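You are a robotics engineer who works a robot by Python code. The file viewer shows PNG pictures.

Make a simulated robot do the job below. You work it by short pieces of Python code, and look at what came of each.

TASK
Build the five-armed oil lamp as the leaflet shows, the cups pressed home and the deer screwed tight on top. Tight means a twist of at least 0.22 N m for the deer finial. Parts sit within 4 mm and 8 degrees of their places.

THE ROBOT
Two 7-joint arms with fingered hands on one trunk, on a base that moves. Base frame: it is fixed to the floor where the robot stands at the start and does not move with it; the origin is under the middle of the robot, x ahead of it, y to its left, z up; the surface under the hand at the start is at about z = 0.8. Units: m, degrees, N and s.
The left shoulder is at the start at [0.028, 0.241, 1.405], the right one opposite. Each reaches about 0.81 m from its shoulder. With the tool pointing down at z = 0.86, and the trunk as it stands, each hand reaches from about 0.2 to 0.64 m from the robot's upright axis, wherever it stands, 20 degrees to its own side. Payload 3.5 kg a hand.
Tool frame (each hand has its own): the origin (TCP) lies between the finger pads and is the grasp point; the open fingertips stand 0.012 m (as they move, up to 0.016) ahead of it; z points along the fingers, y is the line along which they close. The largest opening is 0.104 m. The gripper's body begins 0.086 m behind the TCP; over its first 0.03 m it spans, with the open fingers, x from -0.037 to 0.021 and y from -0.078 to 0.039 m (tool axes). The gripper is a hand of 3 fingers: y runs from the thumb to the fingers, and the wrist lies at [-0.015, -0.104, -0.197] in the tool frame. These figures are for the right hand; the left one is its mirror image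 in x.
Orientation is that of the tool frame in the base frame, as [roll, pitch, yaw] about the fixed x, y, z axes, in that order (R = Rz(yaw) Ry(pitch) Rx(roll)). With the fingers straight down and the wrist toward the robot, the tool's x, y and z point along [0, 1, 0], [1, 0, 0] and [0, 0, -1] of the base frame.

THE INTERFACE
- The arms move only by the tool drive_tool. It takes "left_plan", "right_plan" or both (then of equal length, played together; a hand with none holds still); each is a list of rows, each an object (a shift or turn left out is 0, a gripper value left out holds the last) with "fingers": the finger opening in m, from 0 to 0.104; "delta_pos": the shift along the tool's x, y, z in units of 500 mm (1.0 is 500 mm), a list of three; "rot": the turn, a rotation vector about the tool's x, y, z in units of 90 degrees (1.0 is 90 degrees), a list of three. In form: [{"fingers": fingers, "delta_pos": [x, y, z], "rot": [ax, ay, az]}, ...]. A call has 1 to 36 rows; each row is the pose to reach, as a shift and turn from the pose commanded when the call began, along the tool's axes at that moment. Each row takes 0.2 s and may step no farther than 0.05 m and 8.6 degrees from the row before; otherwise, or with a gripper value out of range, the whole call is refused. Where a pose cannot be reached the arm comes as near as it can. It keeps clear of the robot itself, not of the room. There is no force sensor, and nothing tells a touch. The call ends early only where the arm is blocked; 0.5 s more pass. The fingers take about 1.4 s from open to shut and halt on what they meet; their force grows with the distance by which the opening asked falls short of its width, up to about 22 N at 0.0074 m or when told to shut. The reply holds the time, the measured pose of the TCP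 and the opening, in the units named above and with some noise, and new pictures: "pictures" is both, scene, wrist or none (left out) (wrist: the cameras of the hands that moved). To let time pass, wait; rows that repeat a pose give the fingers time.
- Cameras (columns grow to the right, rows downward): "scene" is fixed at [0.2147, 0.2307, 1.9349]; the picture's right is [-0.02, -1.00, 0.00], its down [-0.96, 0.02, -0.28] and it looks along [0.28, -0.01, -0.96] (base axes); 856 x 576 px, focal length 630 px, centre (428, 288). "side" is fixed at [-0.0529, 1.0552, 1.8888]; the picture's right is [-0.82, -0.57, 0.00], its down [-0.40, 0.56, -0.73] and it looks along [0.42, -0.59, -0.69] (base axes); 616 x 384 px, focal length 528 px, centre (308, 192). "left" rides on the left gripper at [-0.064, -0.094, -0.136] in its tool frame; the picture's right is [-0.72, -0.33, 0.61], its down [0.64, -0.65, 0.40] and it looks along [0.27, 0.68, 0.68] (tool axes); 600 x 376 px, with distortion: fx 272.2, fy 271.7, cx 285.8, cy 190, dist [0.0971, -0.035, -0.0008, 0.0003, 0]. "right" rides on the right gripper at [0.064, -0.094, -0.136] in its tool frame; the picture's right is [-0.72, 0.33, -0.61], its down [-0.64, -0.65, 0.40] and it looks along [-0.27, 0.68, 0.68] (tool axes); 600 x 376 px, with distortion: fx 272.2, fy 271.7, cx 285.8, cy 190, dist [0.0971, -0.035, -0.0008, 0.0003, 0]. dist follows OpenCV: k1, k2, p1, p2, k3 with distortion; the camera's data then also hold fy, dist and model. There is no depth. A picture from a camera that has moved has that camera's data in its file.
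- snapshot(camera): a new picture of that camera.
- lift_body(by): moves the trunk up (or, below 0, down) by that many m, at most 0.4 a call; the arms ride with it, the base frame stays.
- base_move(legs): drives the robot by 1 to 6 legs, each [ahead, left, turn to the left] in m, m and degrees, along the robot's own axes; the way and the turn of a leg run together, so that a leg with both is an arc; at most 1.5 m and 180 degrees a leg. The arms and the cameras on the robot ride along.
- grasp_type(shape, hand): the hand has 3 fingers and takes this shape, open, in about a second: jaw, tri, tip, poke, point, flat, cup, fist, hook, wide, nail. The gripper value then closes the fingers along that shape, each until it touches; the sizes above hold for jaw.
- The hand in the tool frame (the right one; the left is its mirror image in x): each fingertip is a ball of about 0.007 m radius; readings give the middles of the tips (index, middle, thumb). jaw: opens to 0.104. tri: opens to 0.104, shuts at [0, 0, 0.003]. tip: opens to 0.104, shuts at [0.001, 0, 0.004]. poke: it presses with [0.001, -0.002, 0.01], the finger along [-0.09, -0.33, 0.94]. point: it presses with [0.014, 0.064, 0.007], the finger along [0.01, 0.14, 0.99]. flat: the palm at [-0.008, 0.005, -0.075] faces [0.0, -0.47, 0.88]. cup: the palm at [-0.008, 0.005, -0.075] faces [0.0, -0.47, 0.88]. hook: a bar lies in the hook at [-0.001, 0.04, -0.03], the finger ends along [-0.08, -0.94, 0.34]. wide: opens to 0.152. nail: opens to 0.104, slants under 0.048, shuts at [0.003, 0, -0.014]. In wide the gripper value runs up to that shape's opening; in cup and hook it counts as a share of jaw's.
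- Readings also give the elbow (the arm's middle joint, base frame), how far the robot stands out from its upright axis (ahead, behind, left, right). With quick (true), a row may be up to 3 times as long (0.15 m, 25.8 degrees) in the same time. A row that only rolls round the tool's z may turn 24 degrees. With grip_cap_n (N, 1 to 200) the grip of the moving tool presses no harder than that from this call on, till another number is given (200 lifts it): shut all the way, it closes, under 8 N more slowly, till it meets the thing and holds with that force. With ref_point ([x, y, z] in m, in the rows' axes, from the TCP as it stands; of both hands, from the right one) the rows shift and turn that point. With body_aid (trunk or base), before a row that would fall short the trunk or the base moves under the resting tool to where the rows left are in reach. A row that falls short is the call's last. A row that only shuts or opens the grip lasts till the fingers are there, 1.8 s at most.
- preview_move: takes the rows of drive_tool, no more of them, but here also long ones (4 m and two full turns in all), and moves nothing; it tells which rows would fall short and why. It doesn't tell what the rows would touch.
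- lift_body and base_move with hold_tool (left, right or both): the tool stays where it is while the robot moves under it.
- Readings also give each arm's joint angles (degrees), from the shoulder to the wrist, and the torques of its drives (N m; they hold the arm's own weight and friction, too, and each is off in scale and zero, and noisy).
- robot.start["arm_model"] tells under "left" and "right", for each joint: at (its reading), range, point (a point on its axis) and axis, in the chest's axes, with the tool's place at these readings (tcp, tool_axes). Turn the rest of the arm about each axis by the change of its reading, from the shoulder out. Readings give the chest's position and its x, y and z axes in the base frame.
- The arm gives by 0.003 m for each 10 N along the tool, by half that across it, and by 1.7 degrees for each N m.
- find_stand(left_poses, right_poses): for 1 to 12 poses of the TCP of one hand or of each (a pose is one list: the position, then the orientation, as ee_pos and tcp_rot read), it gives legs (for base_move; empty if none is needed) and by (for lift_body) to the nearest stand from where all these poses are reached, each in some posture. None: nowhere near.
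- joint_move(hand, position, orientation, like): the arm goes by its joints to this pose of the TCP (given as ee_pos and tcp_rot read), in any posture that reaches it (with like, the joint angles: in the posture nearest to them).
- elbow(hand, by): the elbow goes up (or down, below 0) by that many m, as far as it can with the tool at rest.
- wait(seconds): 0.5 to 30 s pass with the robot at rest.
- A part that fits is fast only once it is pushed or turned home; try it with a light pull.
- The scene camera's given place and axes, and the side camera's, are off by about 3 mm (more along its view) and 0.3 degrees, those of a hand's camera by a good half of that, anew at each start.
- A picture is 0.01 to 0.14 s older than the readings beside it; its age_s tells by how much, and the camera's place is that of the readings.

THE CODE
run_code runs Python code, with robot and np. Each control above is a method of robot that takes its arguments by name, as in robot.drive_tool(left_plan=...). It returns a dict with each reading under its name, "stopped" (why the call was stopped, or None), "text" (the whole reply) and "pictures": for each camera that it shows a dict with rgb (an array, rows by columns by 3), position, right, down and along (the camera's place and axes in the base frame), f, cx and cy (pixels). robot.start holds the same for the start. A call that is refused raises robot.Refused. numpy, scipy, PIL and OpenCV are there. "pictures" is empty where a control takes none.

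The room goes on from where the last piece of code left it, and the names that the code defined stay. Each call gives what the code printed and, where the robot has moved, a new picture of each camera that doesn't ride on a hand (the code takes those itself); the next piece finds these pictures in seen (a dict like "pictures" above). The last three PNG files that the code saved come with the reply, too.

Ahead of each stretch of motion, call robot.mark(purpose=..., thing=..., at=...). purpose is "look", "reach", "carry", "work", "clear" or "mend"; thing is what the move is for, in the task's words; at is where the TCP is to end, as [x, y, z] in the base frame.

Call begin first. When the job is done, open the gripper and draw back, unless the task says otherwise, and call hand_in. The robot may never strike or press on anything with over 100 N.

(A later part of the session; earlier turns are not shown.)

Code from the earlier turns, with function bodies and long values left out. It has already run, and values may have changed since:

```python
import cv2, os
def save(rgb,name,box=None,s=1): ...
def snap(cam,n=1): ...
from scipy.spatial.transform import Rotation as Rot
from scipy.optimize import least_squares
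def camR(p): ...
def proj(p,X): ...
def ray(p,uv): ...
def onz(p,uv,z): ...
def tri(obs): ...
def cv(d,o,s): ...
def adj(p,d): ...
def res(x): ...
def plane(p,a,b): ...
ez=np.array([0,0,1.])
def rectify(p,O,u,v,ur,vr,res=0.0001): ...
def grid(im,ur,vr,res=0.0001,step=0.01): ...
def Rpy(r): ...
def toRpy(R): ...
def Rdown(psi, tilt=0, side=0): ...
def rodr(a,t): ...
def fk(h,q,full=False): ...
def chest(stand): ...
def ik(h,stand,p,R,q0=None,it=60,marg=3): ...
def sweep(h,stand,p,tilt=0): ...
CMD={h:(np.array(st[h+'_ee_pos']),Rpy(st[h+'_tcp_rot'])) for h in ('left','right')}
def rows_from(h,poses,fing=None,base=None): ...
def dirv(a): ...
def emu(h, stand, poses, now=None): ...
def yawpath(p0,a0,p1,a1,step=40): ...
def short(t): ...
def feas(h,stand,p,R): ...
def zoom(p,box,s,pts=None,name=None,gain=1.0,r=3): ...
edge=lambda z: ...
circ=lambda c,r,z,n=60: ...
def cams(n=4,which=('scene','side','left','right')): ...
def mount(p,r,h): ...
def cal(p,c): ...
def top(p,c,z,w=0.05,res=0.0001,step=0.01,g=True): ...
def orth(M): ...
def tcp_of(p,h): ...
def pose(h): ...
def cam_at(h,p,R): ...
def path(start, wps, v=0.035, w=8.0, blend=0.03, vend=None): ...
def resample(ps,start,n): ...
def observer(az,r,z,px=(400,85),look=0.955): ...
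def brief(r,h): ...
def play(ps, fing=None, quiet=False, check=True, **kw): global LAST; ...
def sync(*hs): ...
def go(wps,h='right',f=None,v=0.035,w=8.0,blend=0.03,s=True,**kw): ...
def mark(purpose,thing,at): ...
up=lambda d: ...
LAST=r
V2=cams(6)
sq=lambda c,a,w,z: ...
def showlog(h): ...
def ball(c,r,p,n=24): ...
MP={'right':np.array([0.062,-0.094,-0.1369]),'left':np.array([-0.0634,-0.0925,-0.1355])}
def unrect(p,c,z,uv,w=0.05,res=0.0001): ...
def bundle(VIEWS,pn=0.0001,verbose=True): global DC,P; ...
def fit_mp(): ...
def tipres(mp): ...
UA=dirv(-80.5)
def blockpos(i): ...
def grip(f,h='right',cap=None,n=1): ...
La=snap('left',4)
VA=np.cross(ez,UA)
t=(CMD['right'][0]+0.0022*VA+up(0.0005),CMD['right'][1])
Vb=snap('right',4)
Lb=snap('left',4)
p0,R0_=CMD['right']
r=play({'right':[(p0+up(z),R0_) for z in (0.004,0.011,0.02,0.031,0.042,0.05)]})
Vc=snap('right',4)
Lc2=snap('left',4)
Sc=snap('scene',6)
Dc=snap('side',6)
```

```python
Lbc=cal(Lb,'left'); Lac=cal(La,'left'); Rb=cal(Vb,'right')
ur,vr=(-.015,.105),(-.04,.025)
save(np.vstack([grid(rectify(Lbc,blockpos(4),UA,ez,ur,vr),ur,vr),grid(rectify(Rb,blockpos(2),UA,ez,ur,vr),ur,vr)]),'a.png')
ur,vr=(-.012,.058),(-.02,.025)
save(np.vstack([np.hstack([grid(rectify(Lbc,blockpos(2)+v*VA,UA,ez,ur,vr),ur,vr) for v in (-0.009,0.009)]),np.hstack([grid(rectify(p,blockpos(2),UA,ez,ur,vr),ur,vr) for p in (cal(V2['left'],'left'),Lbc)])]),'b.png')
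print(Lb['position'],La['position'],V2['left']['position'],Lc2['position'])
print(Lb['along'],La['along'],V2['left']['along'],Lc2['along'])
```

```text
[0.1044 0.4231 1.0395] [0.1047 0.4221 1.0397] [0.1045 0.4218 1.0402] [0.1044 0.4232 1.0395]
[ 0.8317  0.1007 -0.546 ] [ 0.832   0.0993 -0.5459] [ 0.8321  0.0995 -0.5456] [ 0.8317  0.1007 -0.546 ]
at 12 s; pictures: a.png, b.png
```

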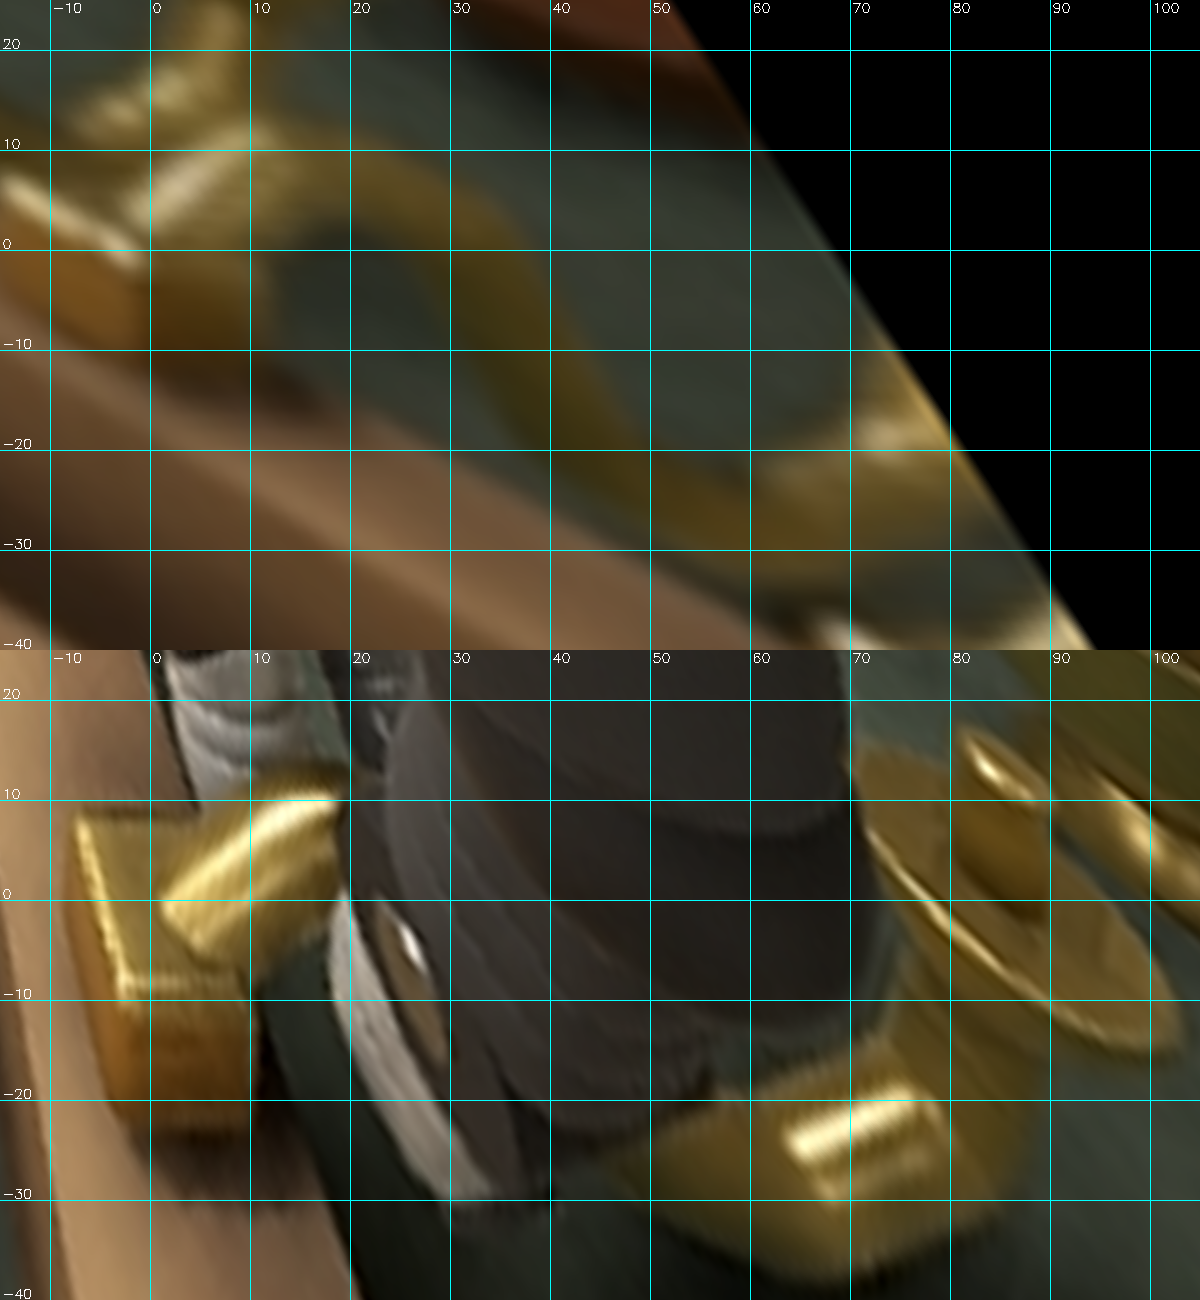

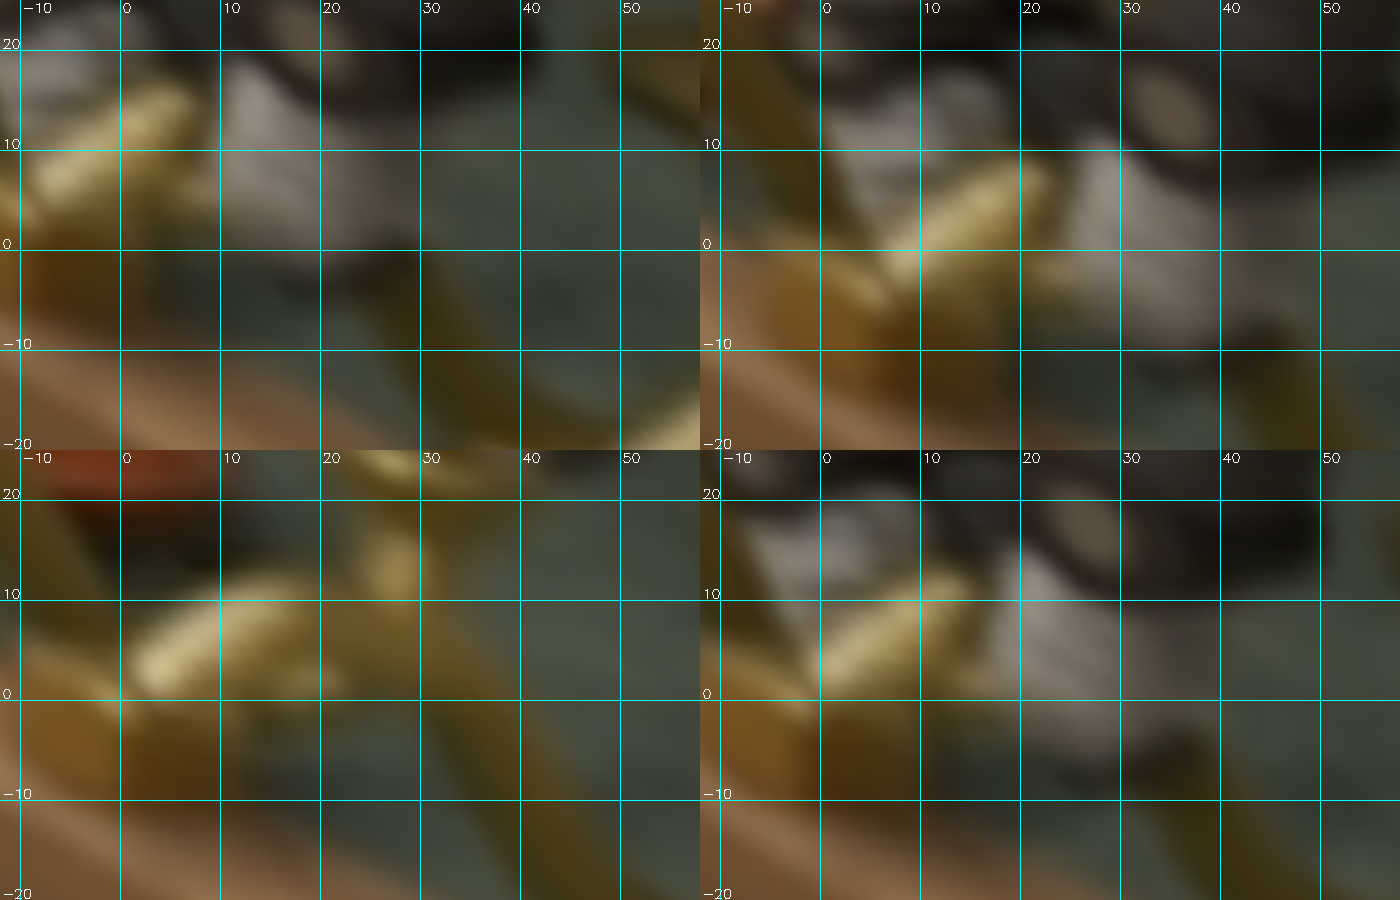

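```python
CL=np.array([(2,-4),(10,2),(19,5),(31,1.5),(37,-8),(43,-19),(52,-26),(64,-28.5),(78,-23),(86,-12),(86,-6)])/1000.
BH,TL,TW=0.011,0.020,0.0075
def boxpts(c,s): return np.array([[c[0]+i*s[0]/2,c[1]+j*s[1]/2,c[2]+k*s[2]/2] for i in (-1,1) for j in (-1,1) for k in (-1,1)])
SPH=np.array([[np.cos(a)*np.cos(b),np.sin(a)*np.cos(b),np.sin(b)] for a in np.linspace(0,6.283,16,endpoint=False) for b in np.linspace(-1.57,1.57,9)])
def arm_hulls():
    H=[boxpts((0,0,-BH/2),(.012,.012,BH)),boxpts((0,0,-BH-TL/2),(TW,TW,TL))]
    C=np.c_[CL[:,0],0*CL[:,0],CL[:,1]]
    H+=[np.vstack([a+0.004*SPH,b+0.004*SPH]) for a,b in zip(C[:-1],C[1:])]
    H+=[np.vstack([circ((.086,0),.010,-0.0012,24),circ((.086,0),.010,-0.003,24),circ((.086,0),.004,-0.010,24)]),np.vstack([circ((.086,0),.003,-0.001,16),circ((.086,0),.003,0.011,16)])]
    return H
def overlay(p,box,s,items,name=None,gain=1.0):
    im=zoom(p,box,s,gain=gain)
    for col,hulls,merge in items:
        m=np.zeros(im.shape[:2],np.uint8)
        for i,X in enumerate(hulls):
            h=cv2.convexHull(np.round((proj(p,X)-box[:2])*s-0.5).astype(np.int32))
            if i<merge: cv2.polylines(im,[h],True,col,1)
            else: cv2.fillConvexPoly(m,h,255)
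        cs,_=cv2.findContours(m,cv2.RETR_LIST,cv2.CHAIN_APPROX_NONE); cv2.drawContours(im,cs,-1,col,1)
    if name: save(im,name)
    return im
def armR(yaw,pitch=0,roll=0): return Rot.from_euler('ZYX',[yaw,pitch,roll],degrees=True).as_matrix()
def arm_item(o,R,col=(255,0,0)): return (col,[o+X@R.T for X in arm_hulls()],2)
Rcc=cal(Vc,'right'); Lcc=cal(V2['left'],'left'); Lcc['rgb']=Lc2['rgb']; Scc=cal(Sc,'scene'); Dcc=cal(Dc,'side')
# corners of the inner face of block and tenon
def fitpose(obs,x0,extra=None):
    def res(x):
        R=armR(*x[3:6]); r=[(proj(p,x[:3]+R@np.array(X(x) if callable(X) else X))[0]-uv)/sg for p,X,uv,sg in obs]
        if extra: r.append(extra(x))
        return np.concatenate(r)
    r=least_squares(res,x0,x_scale=[.001]*3+[1]*3+[.001]*(len(x0)-6)); return r.x,r.fun
c10=lambda u,v:np.array((200+u/10,185+v/10)); l8=lambda u,v:np.array((465+u/8,70+v/8)); s8=lambda u,v:np.array((440+u/8,170+v/8))
obs=[(Rcc,(-.006,.006,0),c10(779,292),.5),(Rcc,(-.006,-.006,0),c10(762,546),.5),(Rcc,lambda x:(-.006,.006,-x[6]),c10(572,286),.5),(Rcc,lambda x:(-.006,-.006,-x[6]),c10(558,540),.5),
 (Rcc,lambda x:(-x[8]/2,x[8]/2,-x[6]-x[7]),c10(206,322),.3),(Rcc,lambda x:(-x[8]/2,-x[8]/2,-x[6]-x[7]),c10(197,466),.3),
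 (Lcc,lambda x:(-.006,0,-x[6]/2),l8(393,279),.4),(Lcc,lambda x:(-x[8]/2,0,-x[6]-x[7]),l8(278,377),.4),
 (Scc,lambda x:(-.006,0,-x[6]/2),s8(303,588),.4),(Scc,lambda x:(-x[8]/2,0,-x[6]-x[7]),s8(231,670),.4)]
x,f=fitpose(obs,np.r_[0.585,0.13,0.92,-45,58,0,BH,TL,TW]); print(x,f.round(1)); HANG=x
it=[arm_item(x[:3],armR(*x[3:6]))]+[arm_item(blockpos(i),armR(-80.5),(0,255,255)) for i in (1,3,4)]
overlay(Rcc,(170,170,370,376),6,it,'a.png'); overlay(Lcc,(465,70,600,200),9,it,'b.png'); overlay(Rb,(170,170,370,376),6,[arm_item(blockpos(i),armR(-80.5),(0,255,255)) for i in (2,3)],'c.png')
```

```text
[  0.5917   0.1277   0.9228 -20.3558  45.3152  29.42     0.011    0.0199   0.0077] [-1.   3.   0.2 -2.3 -0.5  2.5 -0.3 -2.9 -0.1  0.8 -0.7  0.8  0.5 -2.1 -0.4 -1.8  1.1 -1.5 -1.8 -5.7]
at 12 s; pictures: a.png, b.png, c.png
```

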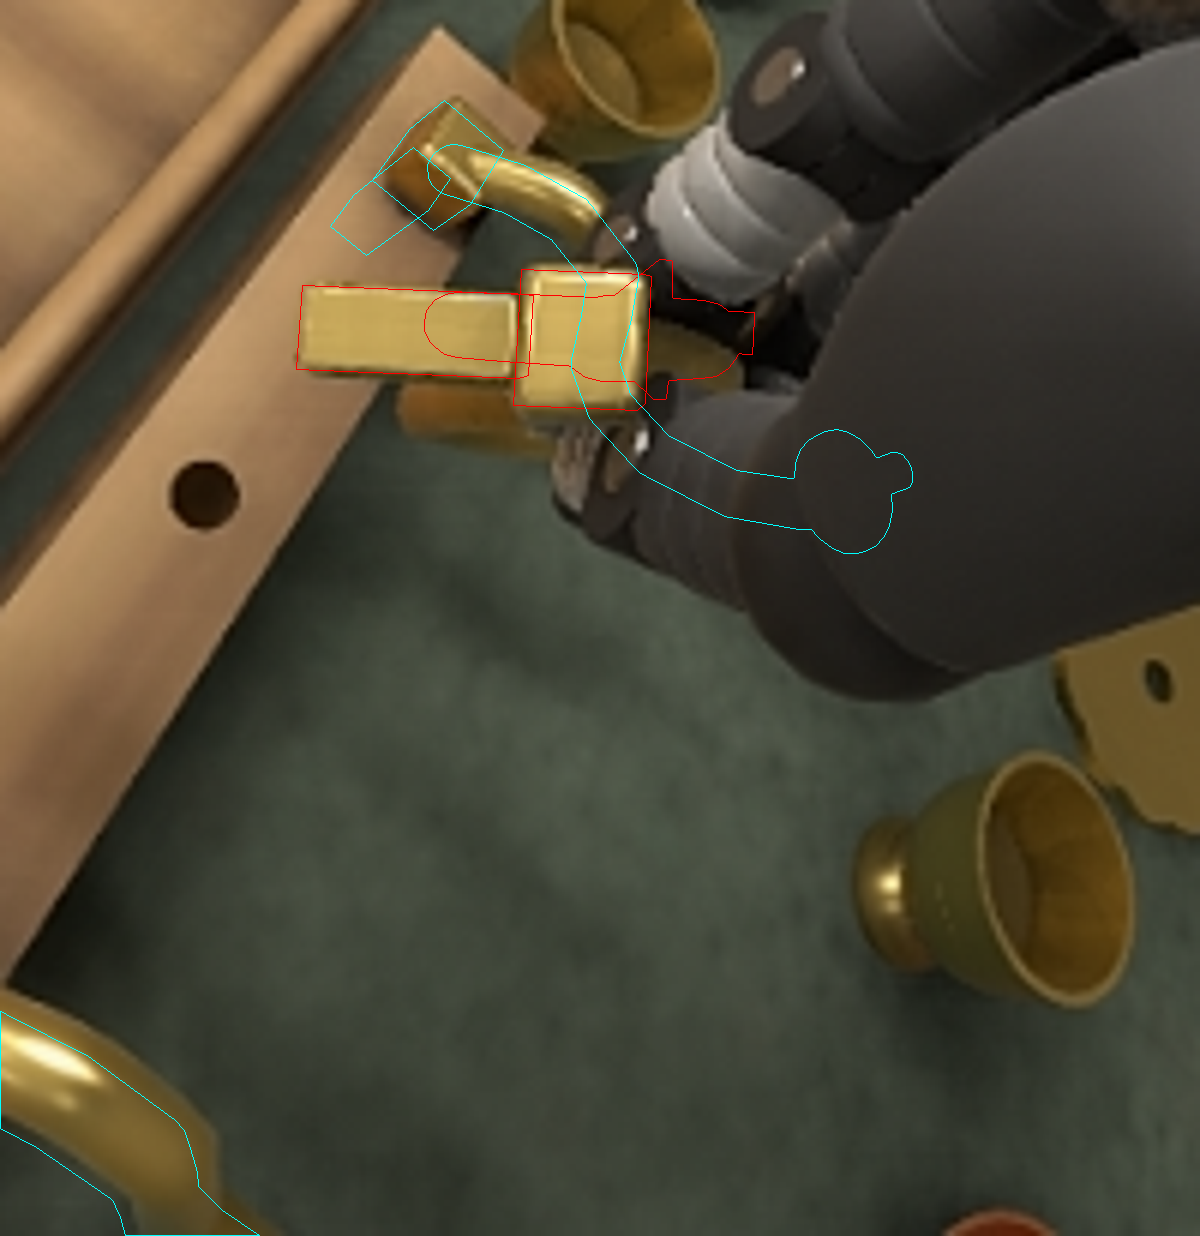

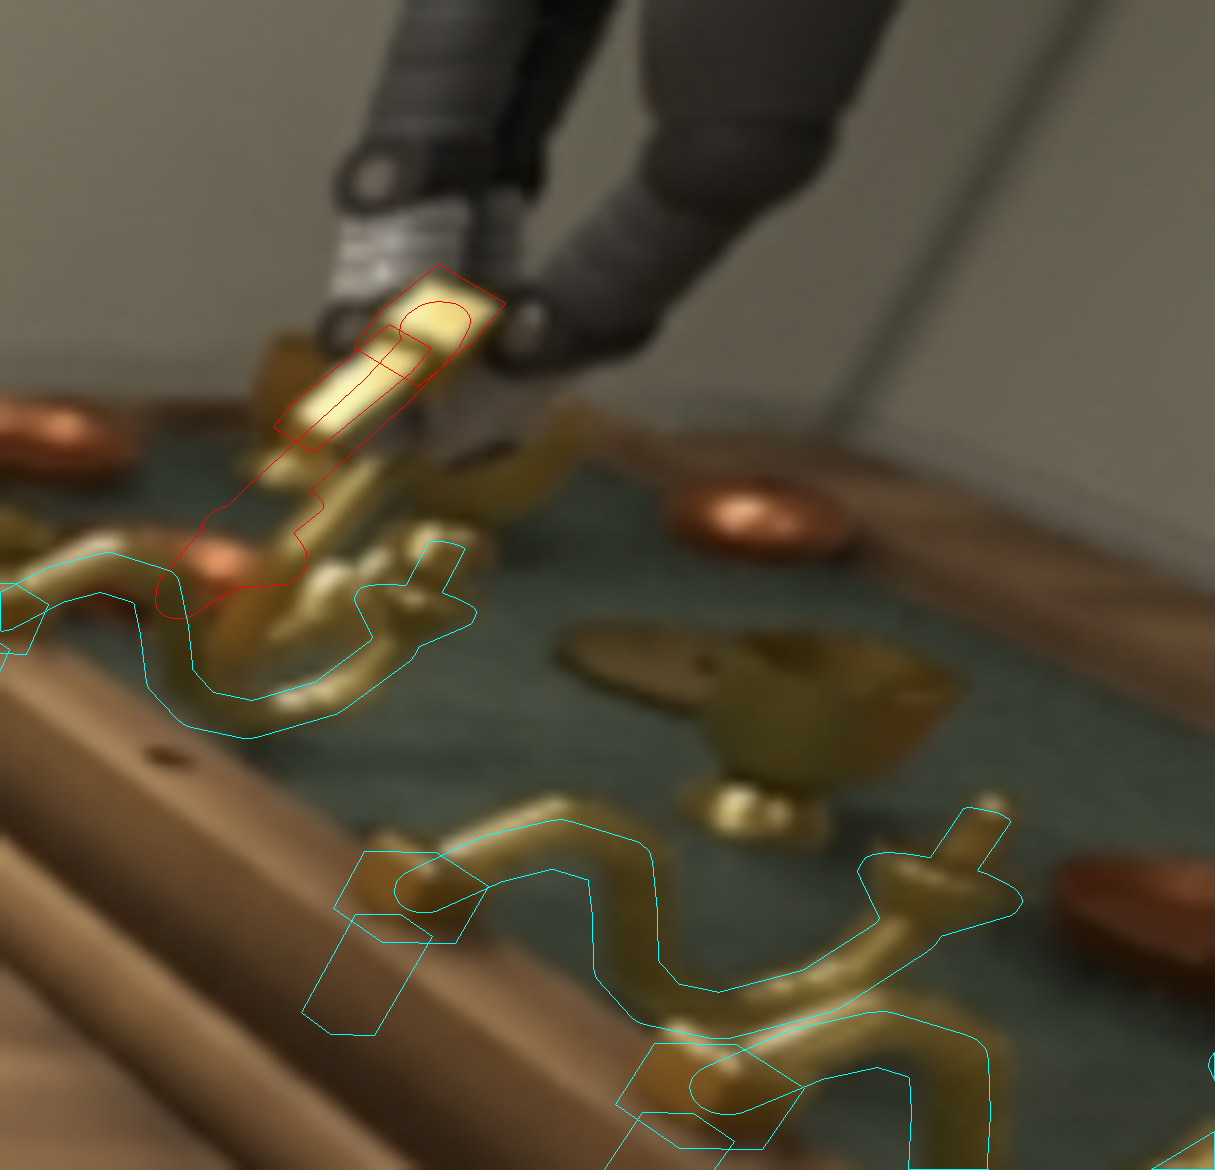

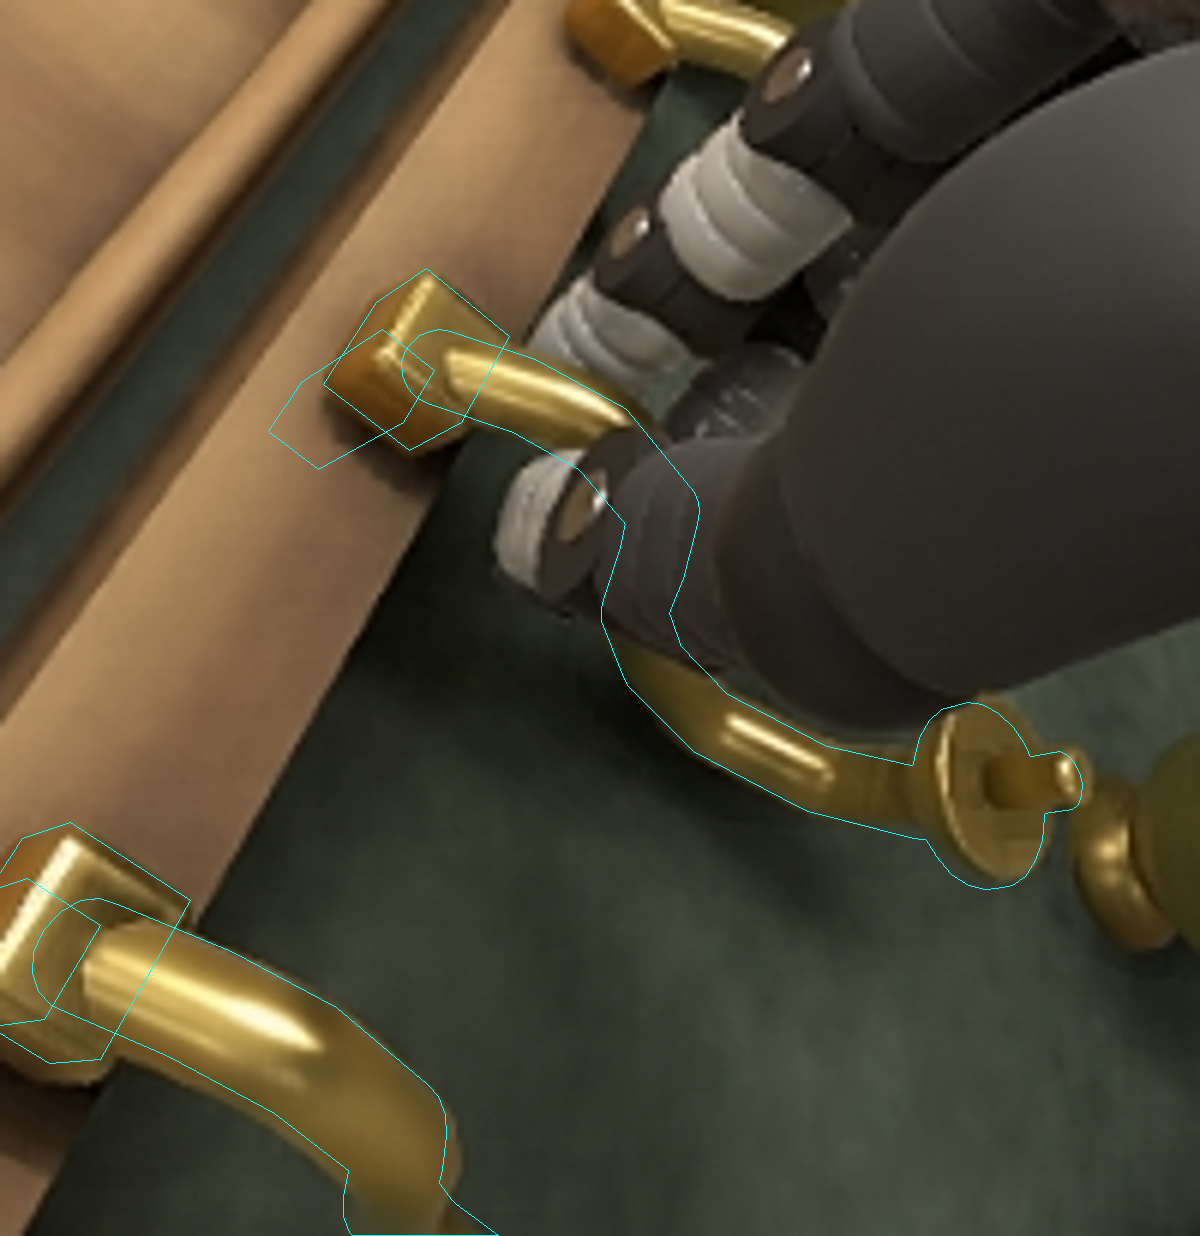

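```python
CL=np.array([(3,-4),(10,2),(19,5.5),(32,2),(38,-8),(44,-19),(52,-26),(64,-28.5),(78,-23),(86,-12),(86,-6)])/1000.
l9=lambda u,v:np.array((465+u/9,70+v/9))
obs2=obs[:8]+[(Rcc,(.062,0,-.0285),c10(415,535),1.5),(Lcc,(.066,0,-.0285),l9(238,640),1.5),(Lcc,(.086,0,-.002),l9(330,590),1.5)]
x,f=fitpose(obs2,HANG); print(x,f.round(1)); HANG=x
RH=armR(*x[3:6]); it=[arm_item(x[:3],RH)]
overlay(Rcc,(200,190,330,290),9,it,'a.png'); overlay(Lcc,(465,70,560,170),11,it,'b.png'); overlay(Dcc,(285,145,335,195),20,it,'c.png')
p,R=CMD['right']; print('TCP',p)
for n,X in dict(block=(0,0,0),hump=(.019,0,.0055),k=(.032,0,.002),trough=(.064,0,-.0285),elbow=(.08,0,-.021),flange=(.086,0,0),tenon=(0,0,-.031),cg=(.0406,0,-.0098)).items(): print(n,(x[:3]+RH@X-p)*1000, R.T@(x[:3]+RH@X-p)*1000)
print('plane normal',RH[:,1])
```

```text
[  0.5916   0.1269   0.9218 -32.5992  50.3498  20.8891   0.011    0.0199   0.0078] [-0.4  3.4  0.1 -2.7  0.5  2.4 -0.6 -3.8  1.5  0.9 -1.6  0.5 -0.3 -1.4 -0.7 -1.5  0.8 -0.3 -0.7 -0.7 -0.9  0.4]
TCP [0.5988 0.1165 0.9045]
block [-7.178  10.3911 17.2761] [ 11.4333  -5.3645 -17.2761]
hump [5.3125 0.0755 5.9259] [-0.8023  5.2521 -5.9259]
k [10.8522 -1.9858 -6.1701] [-3.7497 10.3756  6.1701]
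trough [ 15.43     7.9954 -48.9915] [ 5.3391 16.538  48.9915]
elbow [ 27.1355  -2.6647 -56.8395] [-7.1068 26.3236 56.8395]
flange [ 39.0533 -19.1742 -48.9399] [-25.3569  35.353   48.9399]
tenon [-20.0095  31.7173  -1.2048] [ 34.5848 -14.5002   1.2048]
cg [ 10.5911   3.1754 -19.8264] [ 1.3838 10.9699 19.8264]
plane normal [0.7346 0.6392 0.2275]
at 12 s; pictures: a.png, b.png, c.png
```

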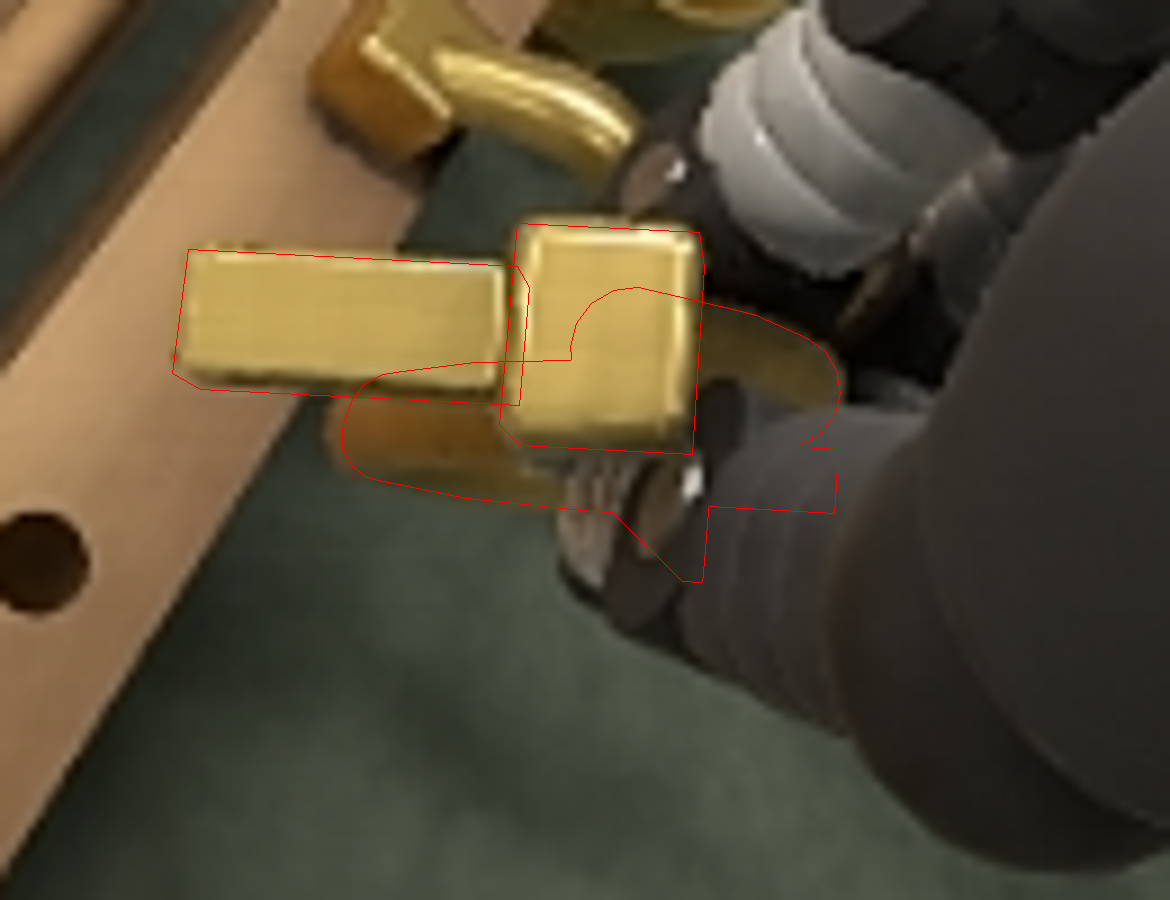

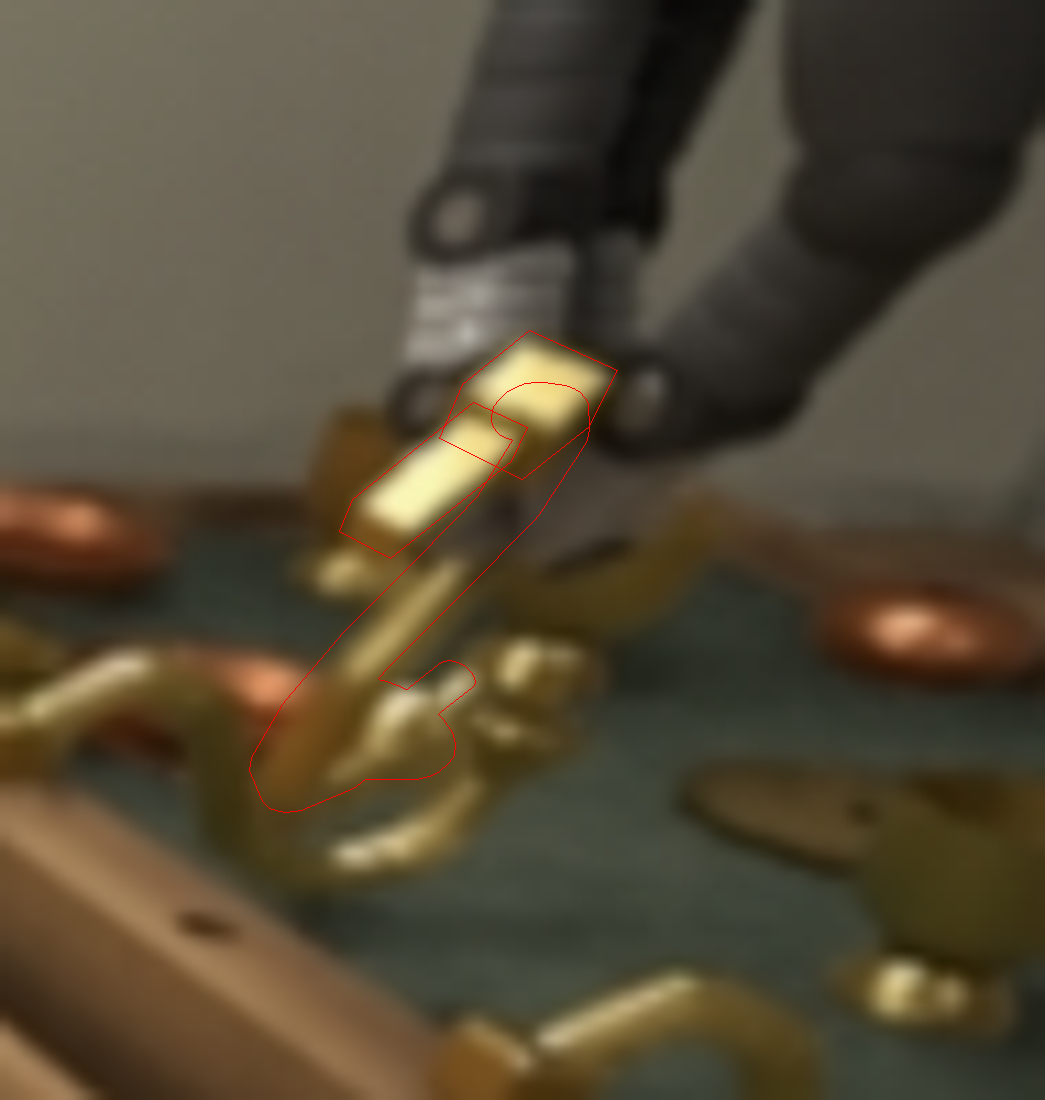

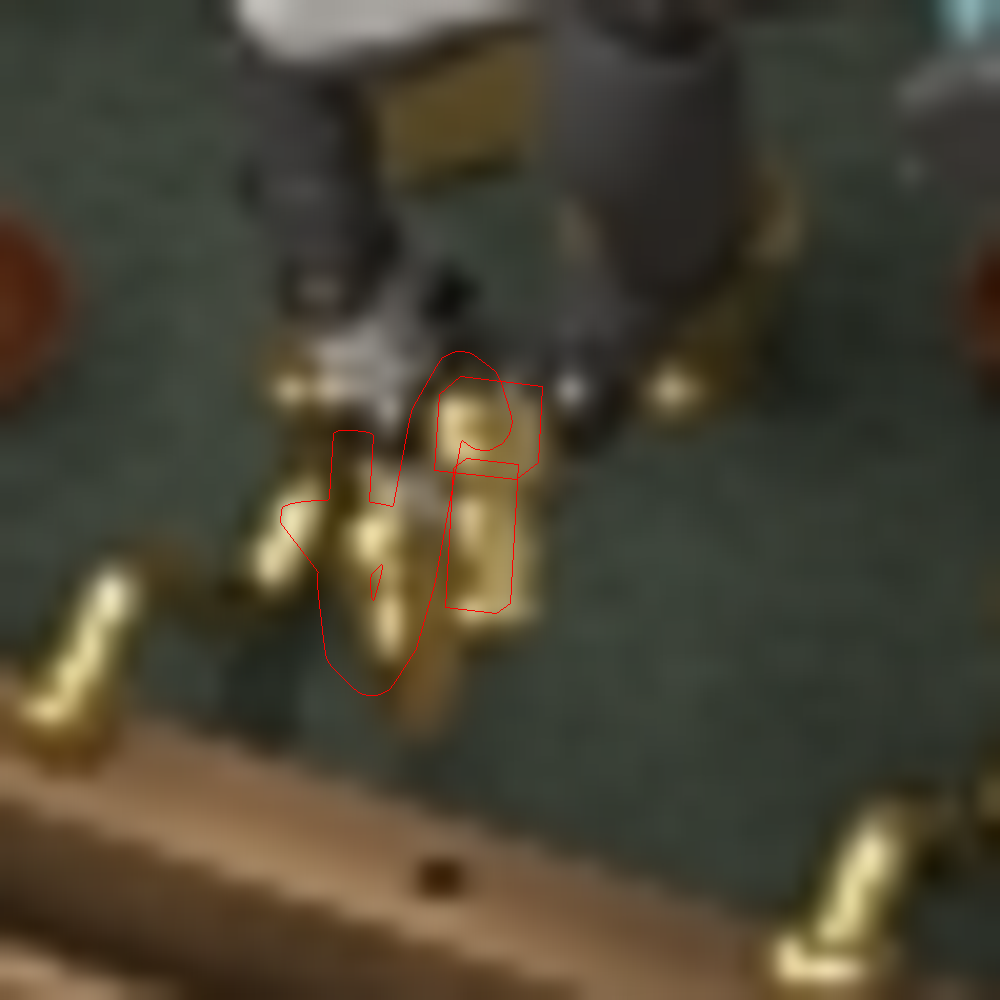

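```python
d20=lambda u,v:np.array((285+u/20,145+v/20))
def shifted(p,d): q=dict(p); q['position']=p['position']+np.array(d); return q
Rcs=shifted(Rcc,CMD['right'][0]-tcp_of(Vc,'right')[0])
obs3=[((Rcs if o[0] is Rcc else o[0]),)+o[1:3]+(o[3]*2,) for o in obs2[:8]]+[(Rcs,(.062,0,-.0285),c10(415,535),1.0),(Lcc,(.066,0,-.0285),l9(238,640),1.0),(Lcc,(.086,0,-.002),l9(330,590),1.0),(Dcc,(.062,0,-.0285),d20(418,705),0.4),(Dcc,(-.006,0,-.0055),d20(490,425),0.4),(Dcc,(-.004,0,-.031),d20(492,608),0.4)]
x,f=fitpose(obs3,HANG); print(x,f.round(1)); HANG=x
RH=armR(*x[3:6]); it=[arm_item(x[:3],RH)]
p,R=CMD['right']; tips=[p+R@np.array(t) for t in LAST['right_fingertips']]; it.append(((0,255,0),[t+0.007*SPH for t in tips],3))
overlay(Rcs,(200,190,330,290),9,it,'a.png',1.5); overlay(Lcc,(465,70,560,170),11,it,'b.png',1.5); overlay(Dcc,(285,145,335,195),20,it,'c.png',1.5)
for n,X in dict(block=(0,0,0),a=(.010,0,.002),hump=(.019,0,.0055),k=(.032,0,.002),k2=(.038,0,-.008),trough=(.064,0,-.0285),elbow=(.08,0,-.021),flange=(.086,0,0),tenon=(0,0,-.031),cg=(.0406,0,-.0098)).items(): print(n,(x[:3]+RH@X-p)*1000, R.T@(x[:3]+RH@X-p)*1000)
print('plane normal',RH[:,1])
```

```text
[  0.5925   0.1263   0.9216 -34.748   52.2487  18.8417   0.0108   0.0201   0.0079] [-1.1  1.8 -0.6 -1.8  0.2  1.4 -0.3 -2.2  0.7  0.7 -0.9  0.4 -0.  -0.9 -0.  -1.2 -1.2  2.2 -0.3 -0.  -0.6  2.2 -3.8 -4.   0.7 -1.2 -1.1 -1.6]
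block [-6.3305  9.8539 17.0743] [ 10.7636  -4.6173 -17.0743]
a [-0.4384  4.9806 10.3264] [  4.9847   0.3897 -10.3264]
hump [ 5.5969 -0.5815  5.2383] [-1.4973  5.4241 -5.2383]
k [10.6288 -2.6964 -7.0685] [-4.4137 10.038   7.0685]
k2 [  9.3393   2.1286 -17.6068] [ 0.558   9.5625 17.6068]
trough [ 13.5875   7.2392 -50.0427] [ 4.8973 14.596  50.0427]
elbow [ 24.8673  -3.5331 -58.3478] [-7.5889 23.9431 58.3478]
flange [ 36.9321 -20.1562 -50.9239] [-25.9753  33.0988  50.9239]
tenon [-19.6848  31.3019  -0.888 ] [ 34.1216 -14.2486   0.888 ]
cg [  9.8718   2.4667 -20.7056] [ 0.8036 10.1435 20.7056]
plane normal [0.7492 0.6321 0.1977]
at 12 s; pictures: a.png, b.png, c.png
```

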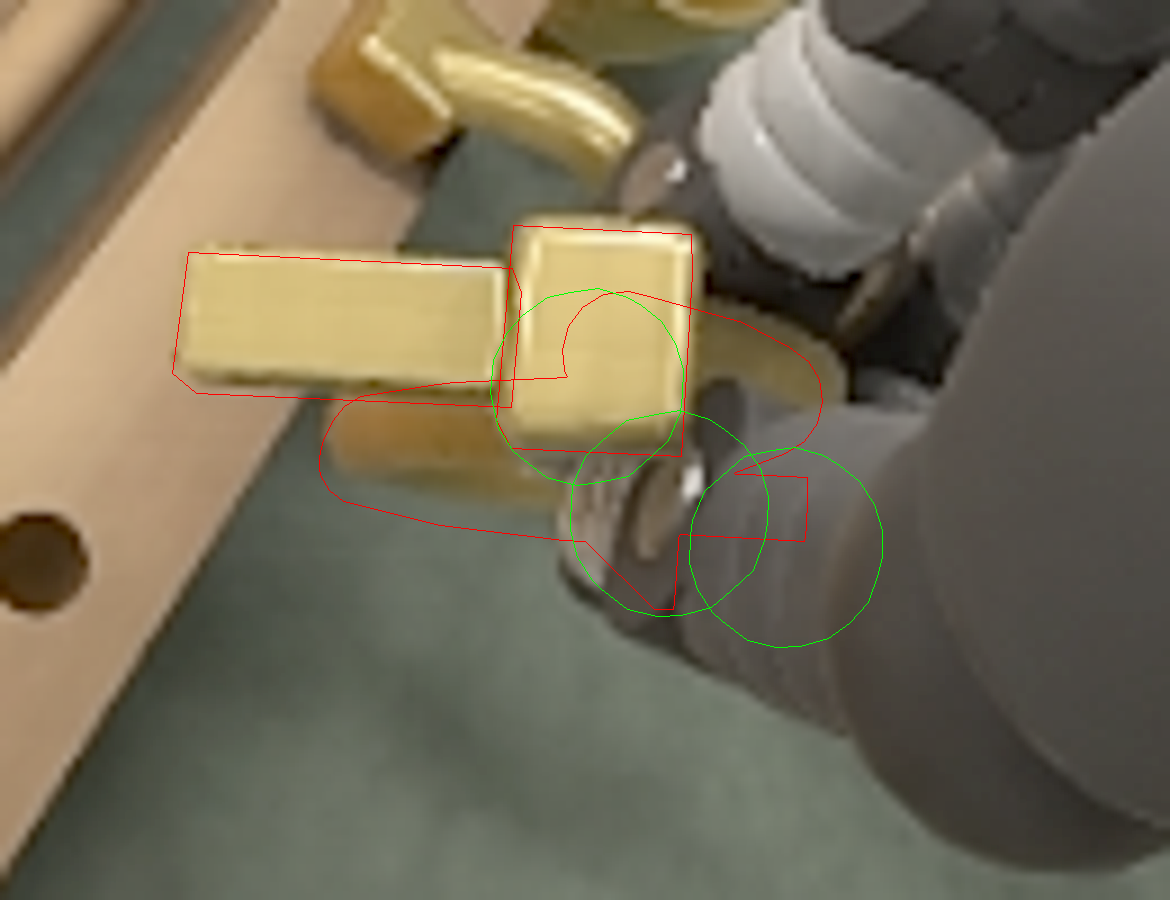

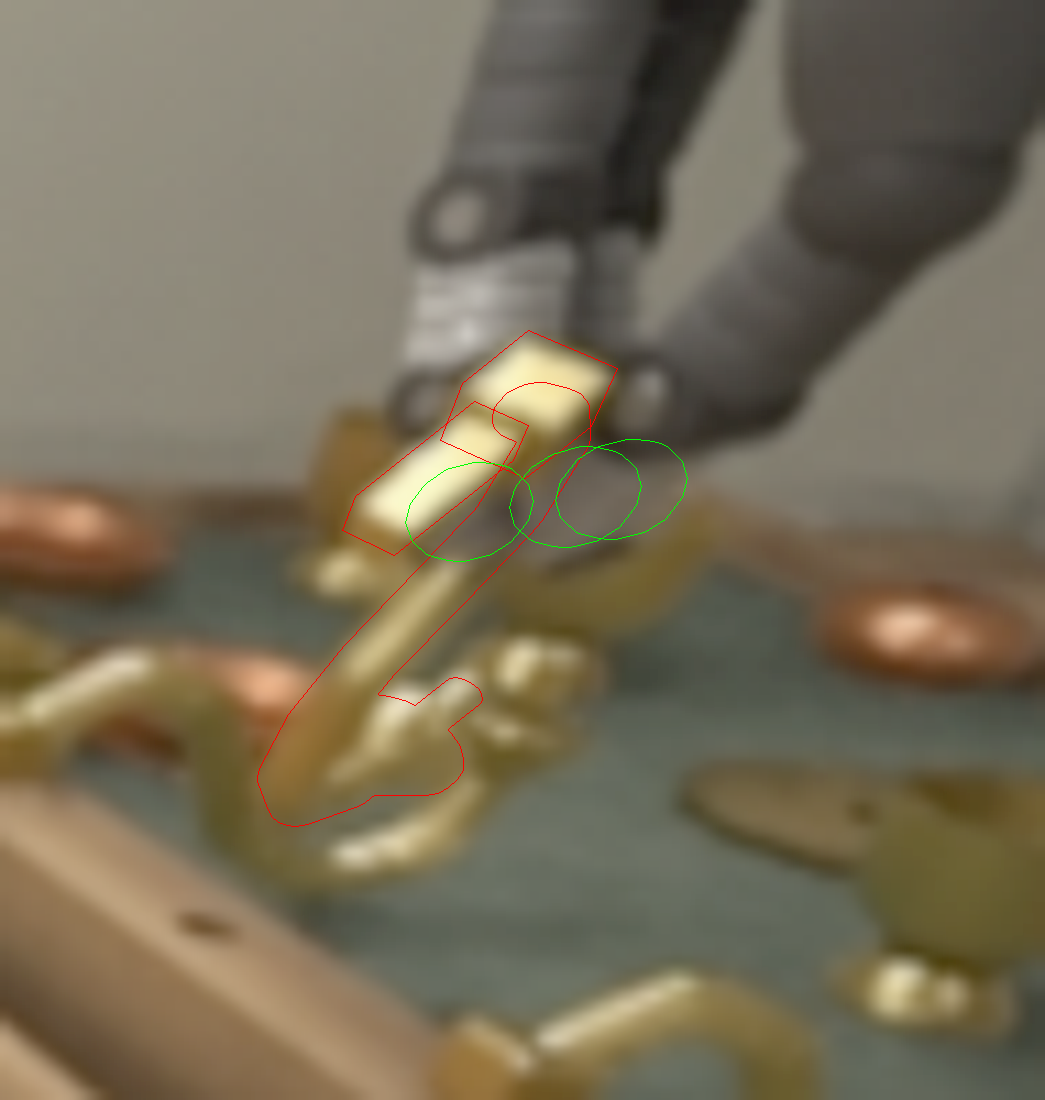

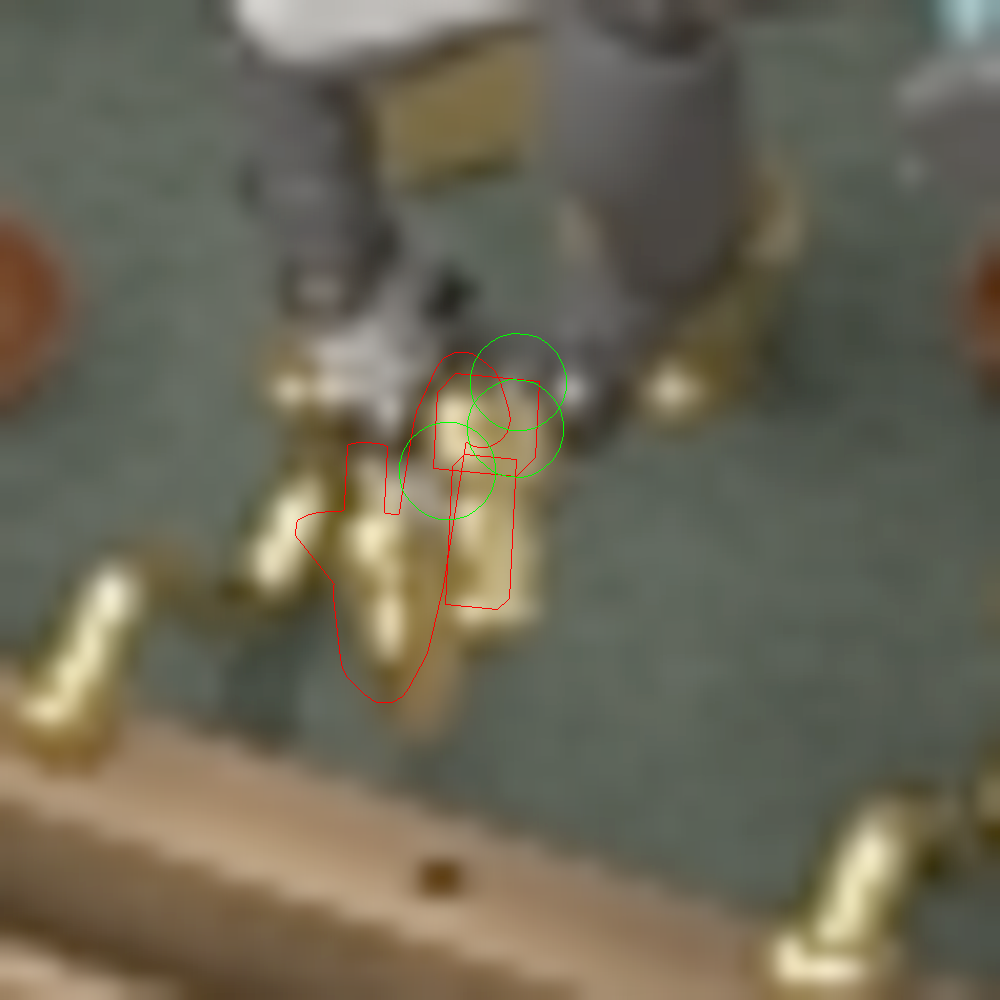

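```python
p,R=CMD['right']; INH=(R.T@(HANG[:3]-p),R.T@RH)   # arm pose in the tool frame
print(INH)
def hand_for(o,Ra,inh): Rt=Ra@inh[1].T; return o-Rt@inh[0],Rt
STAND=(0.0223,0.1828,42.87,1.305)
def chest(stand=None):
    return np.array(LAST['chest position']),orth(np.array(LAST['chest axes']).T)
for yaw in (-80.5,99.5):
    pt,Rt=hand_for(blockpos(2),armR(yaw),INH)
    print(yaw,pt,'\n',Rt)
    for n,v in dict(cam=MP['right'],wrist=[-0.015,-0.104,-0.197],knuckle=[0,0.035,-0.075],thumbbase=[0.01,-0.045,-0.07],idx=[0.007,0.003,0.004],idxdip=[0.007,0.015,-0.012],thumb=[0,-0.004,0]).items(): print('  ',n,pt+Rt@np.array(v))
    ps=path(CMD['right'],[(pt+up(0.07),Rt),(pt,Rt)])
    print(len(ps),robot.preview_move(right_plan=rows_from('right',ps))['text'])
    qq=LAST['right_joint angles']
    for a,b in ps: qq,e,pts=ik('right',None,a,b,qq)
    print(qq,e,pts[3],pts[5])
```

```text
(array([ 0.0108, -0.0046, -0.0171]), array([[-0.4272,  0.4998, -0.7535],
       [ 0.4386,  0.8433,  0.3107],
       [ 0.7907, -0.1977, -0.5794]]))
-80.5 [0.5919 0.1152 0.8443] 
 [[ 0.4224  0.9041 -0.0645]
 [ 0.5038 -0.2934 -0.8125]
 [-0.7535  0.3107 -0.5794]]
   cam [0.5417 0.2853 0.8484]
   wrist [0.5042 0.2982 0.9374]
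   knuckle [0.6284 0.1658 0.8986]
   thumbbase [0.5599 0.1903 0.8633]
   idx [0.5973 0.1146 0.8376]
   idxdip [0.6092 0.124  0.8506]
   thumb [0.5883 0.1163 0.843 ]
12 every row is in reach
right fingertips at the last pose, as now bent (base frame): [[0.598, 0.115, 0.837], [0.588, 0.109, 0.853], [0.589, 0.115, 0.844]]
[  27.6891    4.8282  -10.2103   50.867   -60.7177 -101.3206   58.6364] 7.488062491589837e-05 [0.326  0.1083 1.0406] [0.5038 0.2984 0.9375]
99.5 [0.5948 0.1565 0.8443] 
 [[-0.4224 -0.9041  0.0645]
 [-0.5038  0.2934  0.8125]
 [-0.7535  0.3107 -0.5794]]
   cam [ 0.645  -0.0136  0.8484]
   wrist [ 0.6825 -0.0265  0.9374]
   knuckle [0.5583 0.1058 0.8986]
   thumbbase [0.6268 0.0814 0.8633]
   idx [0.5894 0.1571 0.8376]
   idxdip [0.5775 0.1476 0.8506]
   thumb [0.5984 0.1553 0.843 ]
23 right hand would fall short: row 21, 22, 23 (row 21: joint 7 at its end (1 is at the shoulder); short by 0.006 m and 1.0 degrees; the last pose is in reach with the trunk moved by -0.1 m; with body_aid the robot looks for a place from which the rows are in reach)
right fingertips at the last pose, as now bent (base frame): [[0.589, 0.156, 0.837], [0.599, 0.162, 0.853], [0.598, 0.156, 0.844]]
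[ 38.0285  43.721  -51.0209  17.8588 -35.495   96.7489  -4.1046] 0.016150243939766537 [0.4451 0.0135 1.1217] [ 0.6651 -0.0249  0.9528]
at 12 s; pictures: scene, side
```

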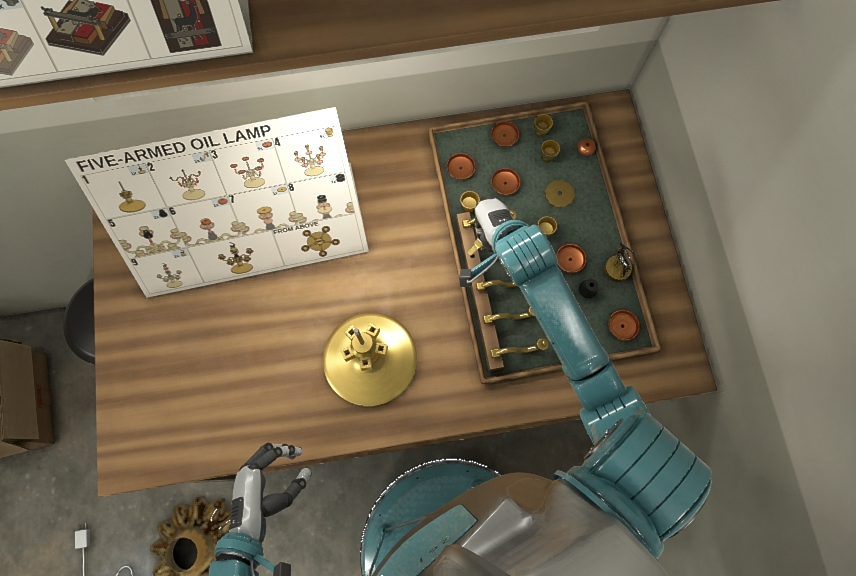

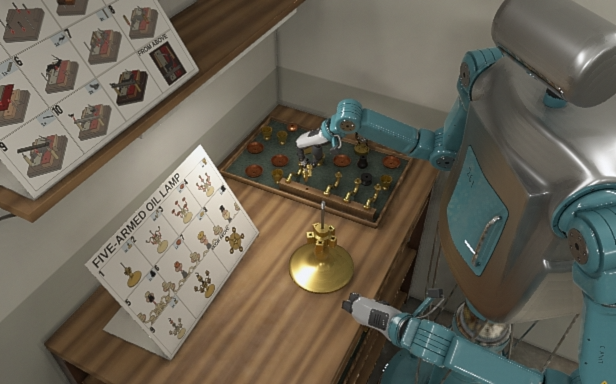

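```python
pt,Rt=hand_for(blockpos(2),armR(-80.5),INH)
mark('mend','lamp arm that swung in the grip',pt+up(0.045))
r=go([(pt+up(0.062),Rt),(pt+up(0.045),Rt)],v=0.012,w=5,blend=0.012,s=False); print(r['right_fingertips'],r['right_ee_pos'])
Vd=snap('right',4); Ld=snap('left',4); Sd=snap('scene',4); Dd=snap('side',4)
save(Vd['rgb'],'a.png',s=2.4); save(Ld['rgb'],'b.png',(300,0,600,300),4); zoom(Sd,(440,190,570,310),8,name='c.png')
```

```text
right t 16.2 pos [0.5928 0.1134 0.8872] err mm [ 1.  -1.8 -2. ] rot err [0.13 0.55 0.42] w 0.0 elbow [0.319, 0.0932, 1.034] q [24.2, 6.6, -9.9, 66.0, -61.8, -106.1, 47.6] chest z 1.3049 stopped None
[[0.0072, 0.0012, 0.0027], [-0.0099, 0.0011, 0.001], [-0.0003, -0.0039, 0.0013]] [0.5912, 0.1136, 0.8894]
at 16 s; pictures: scene, side, a.png, b.png, c.png
```

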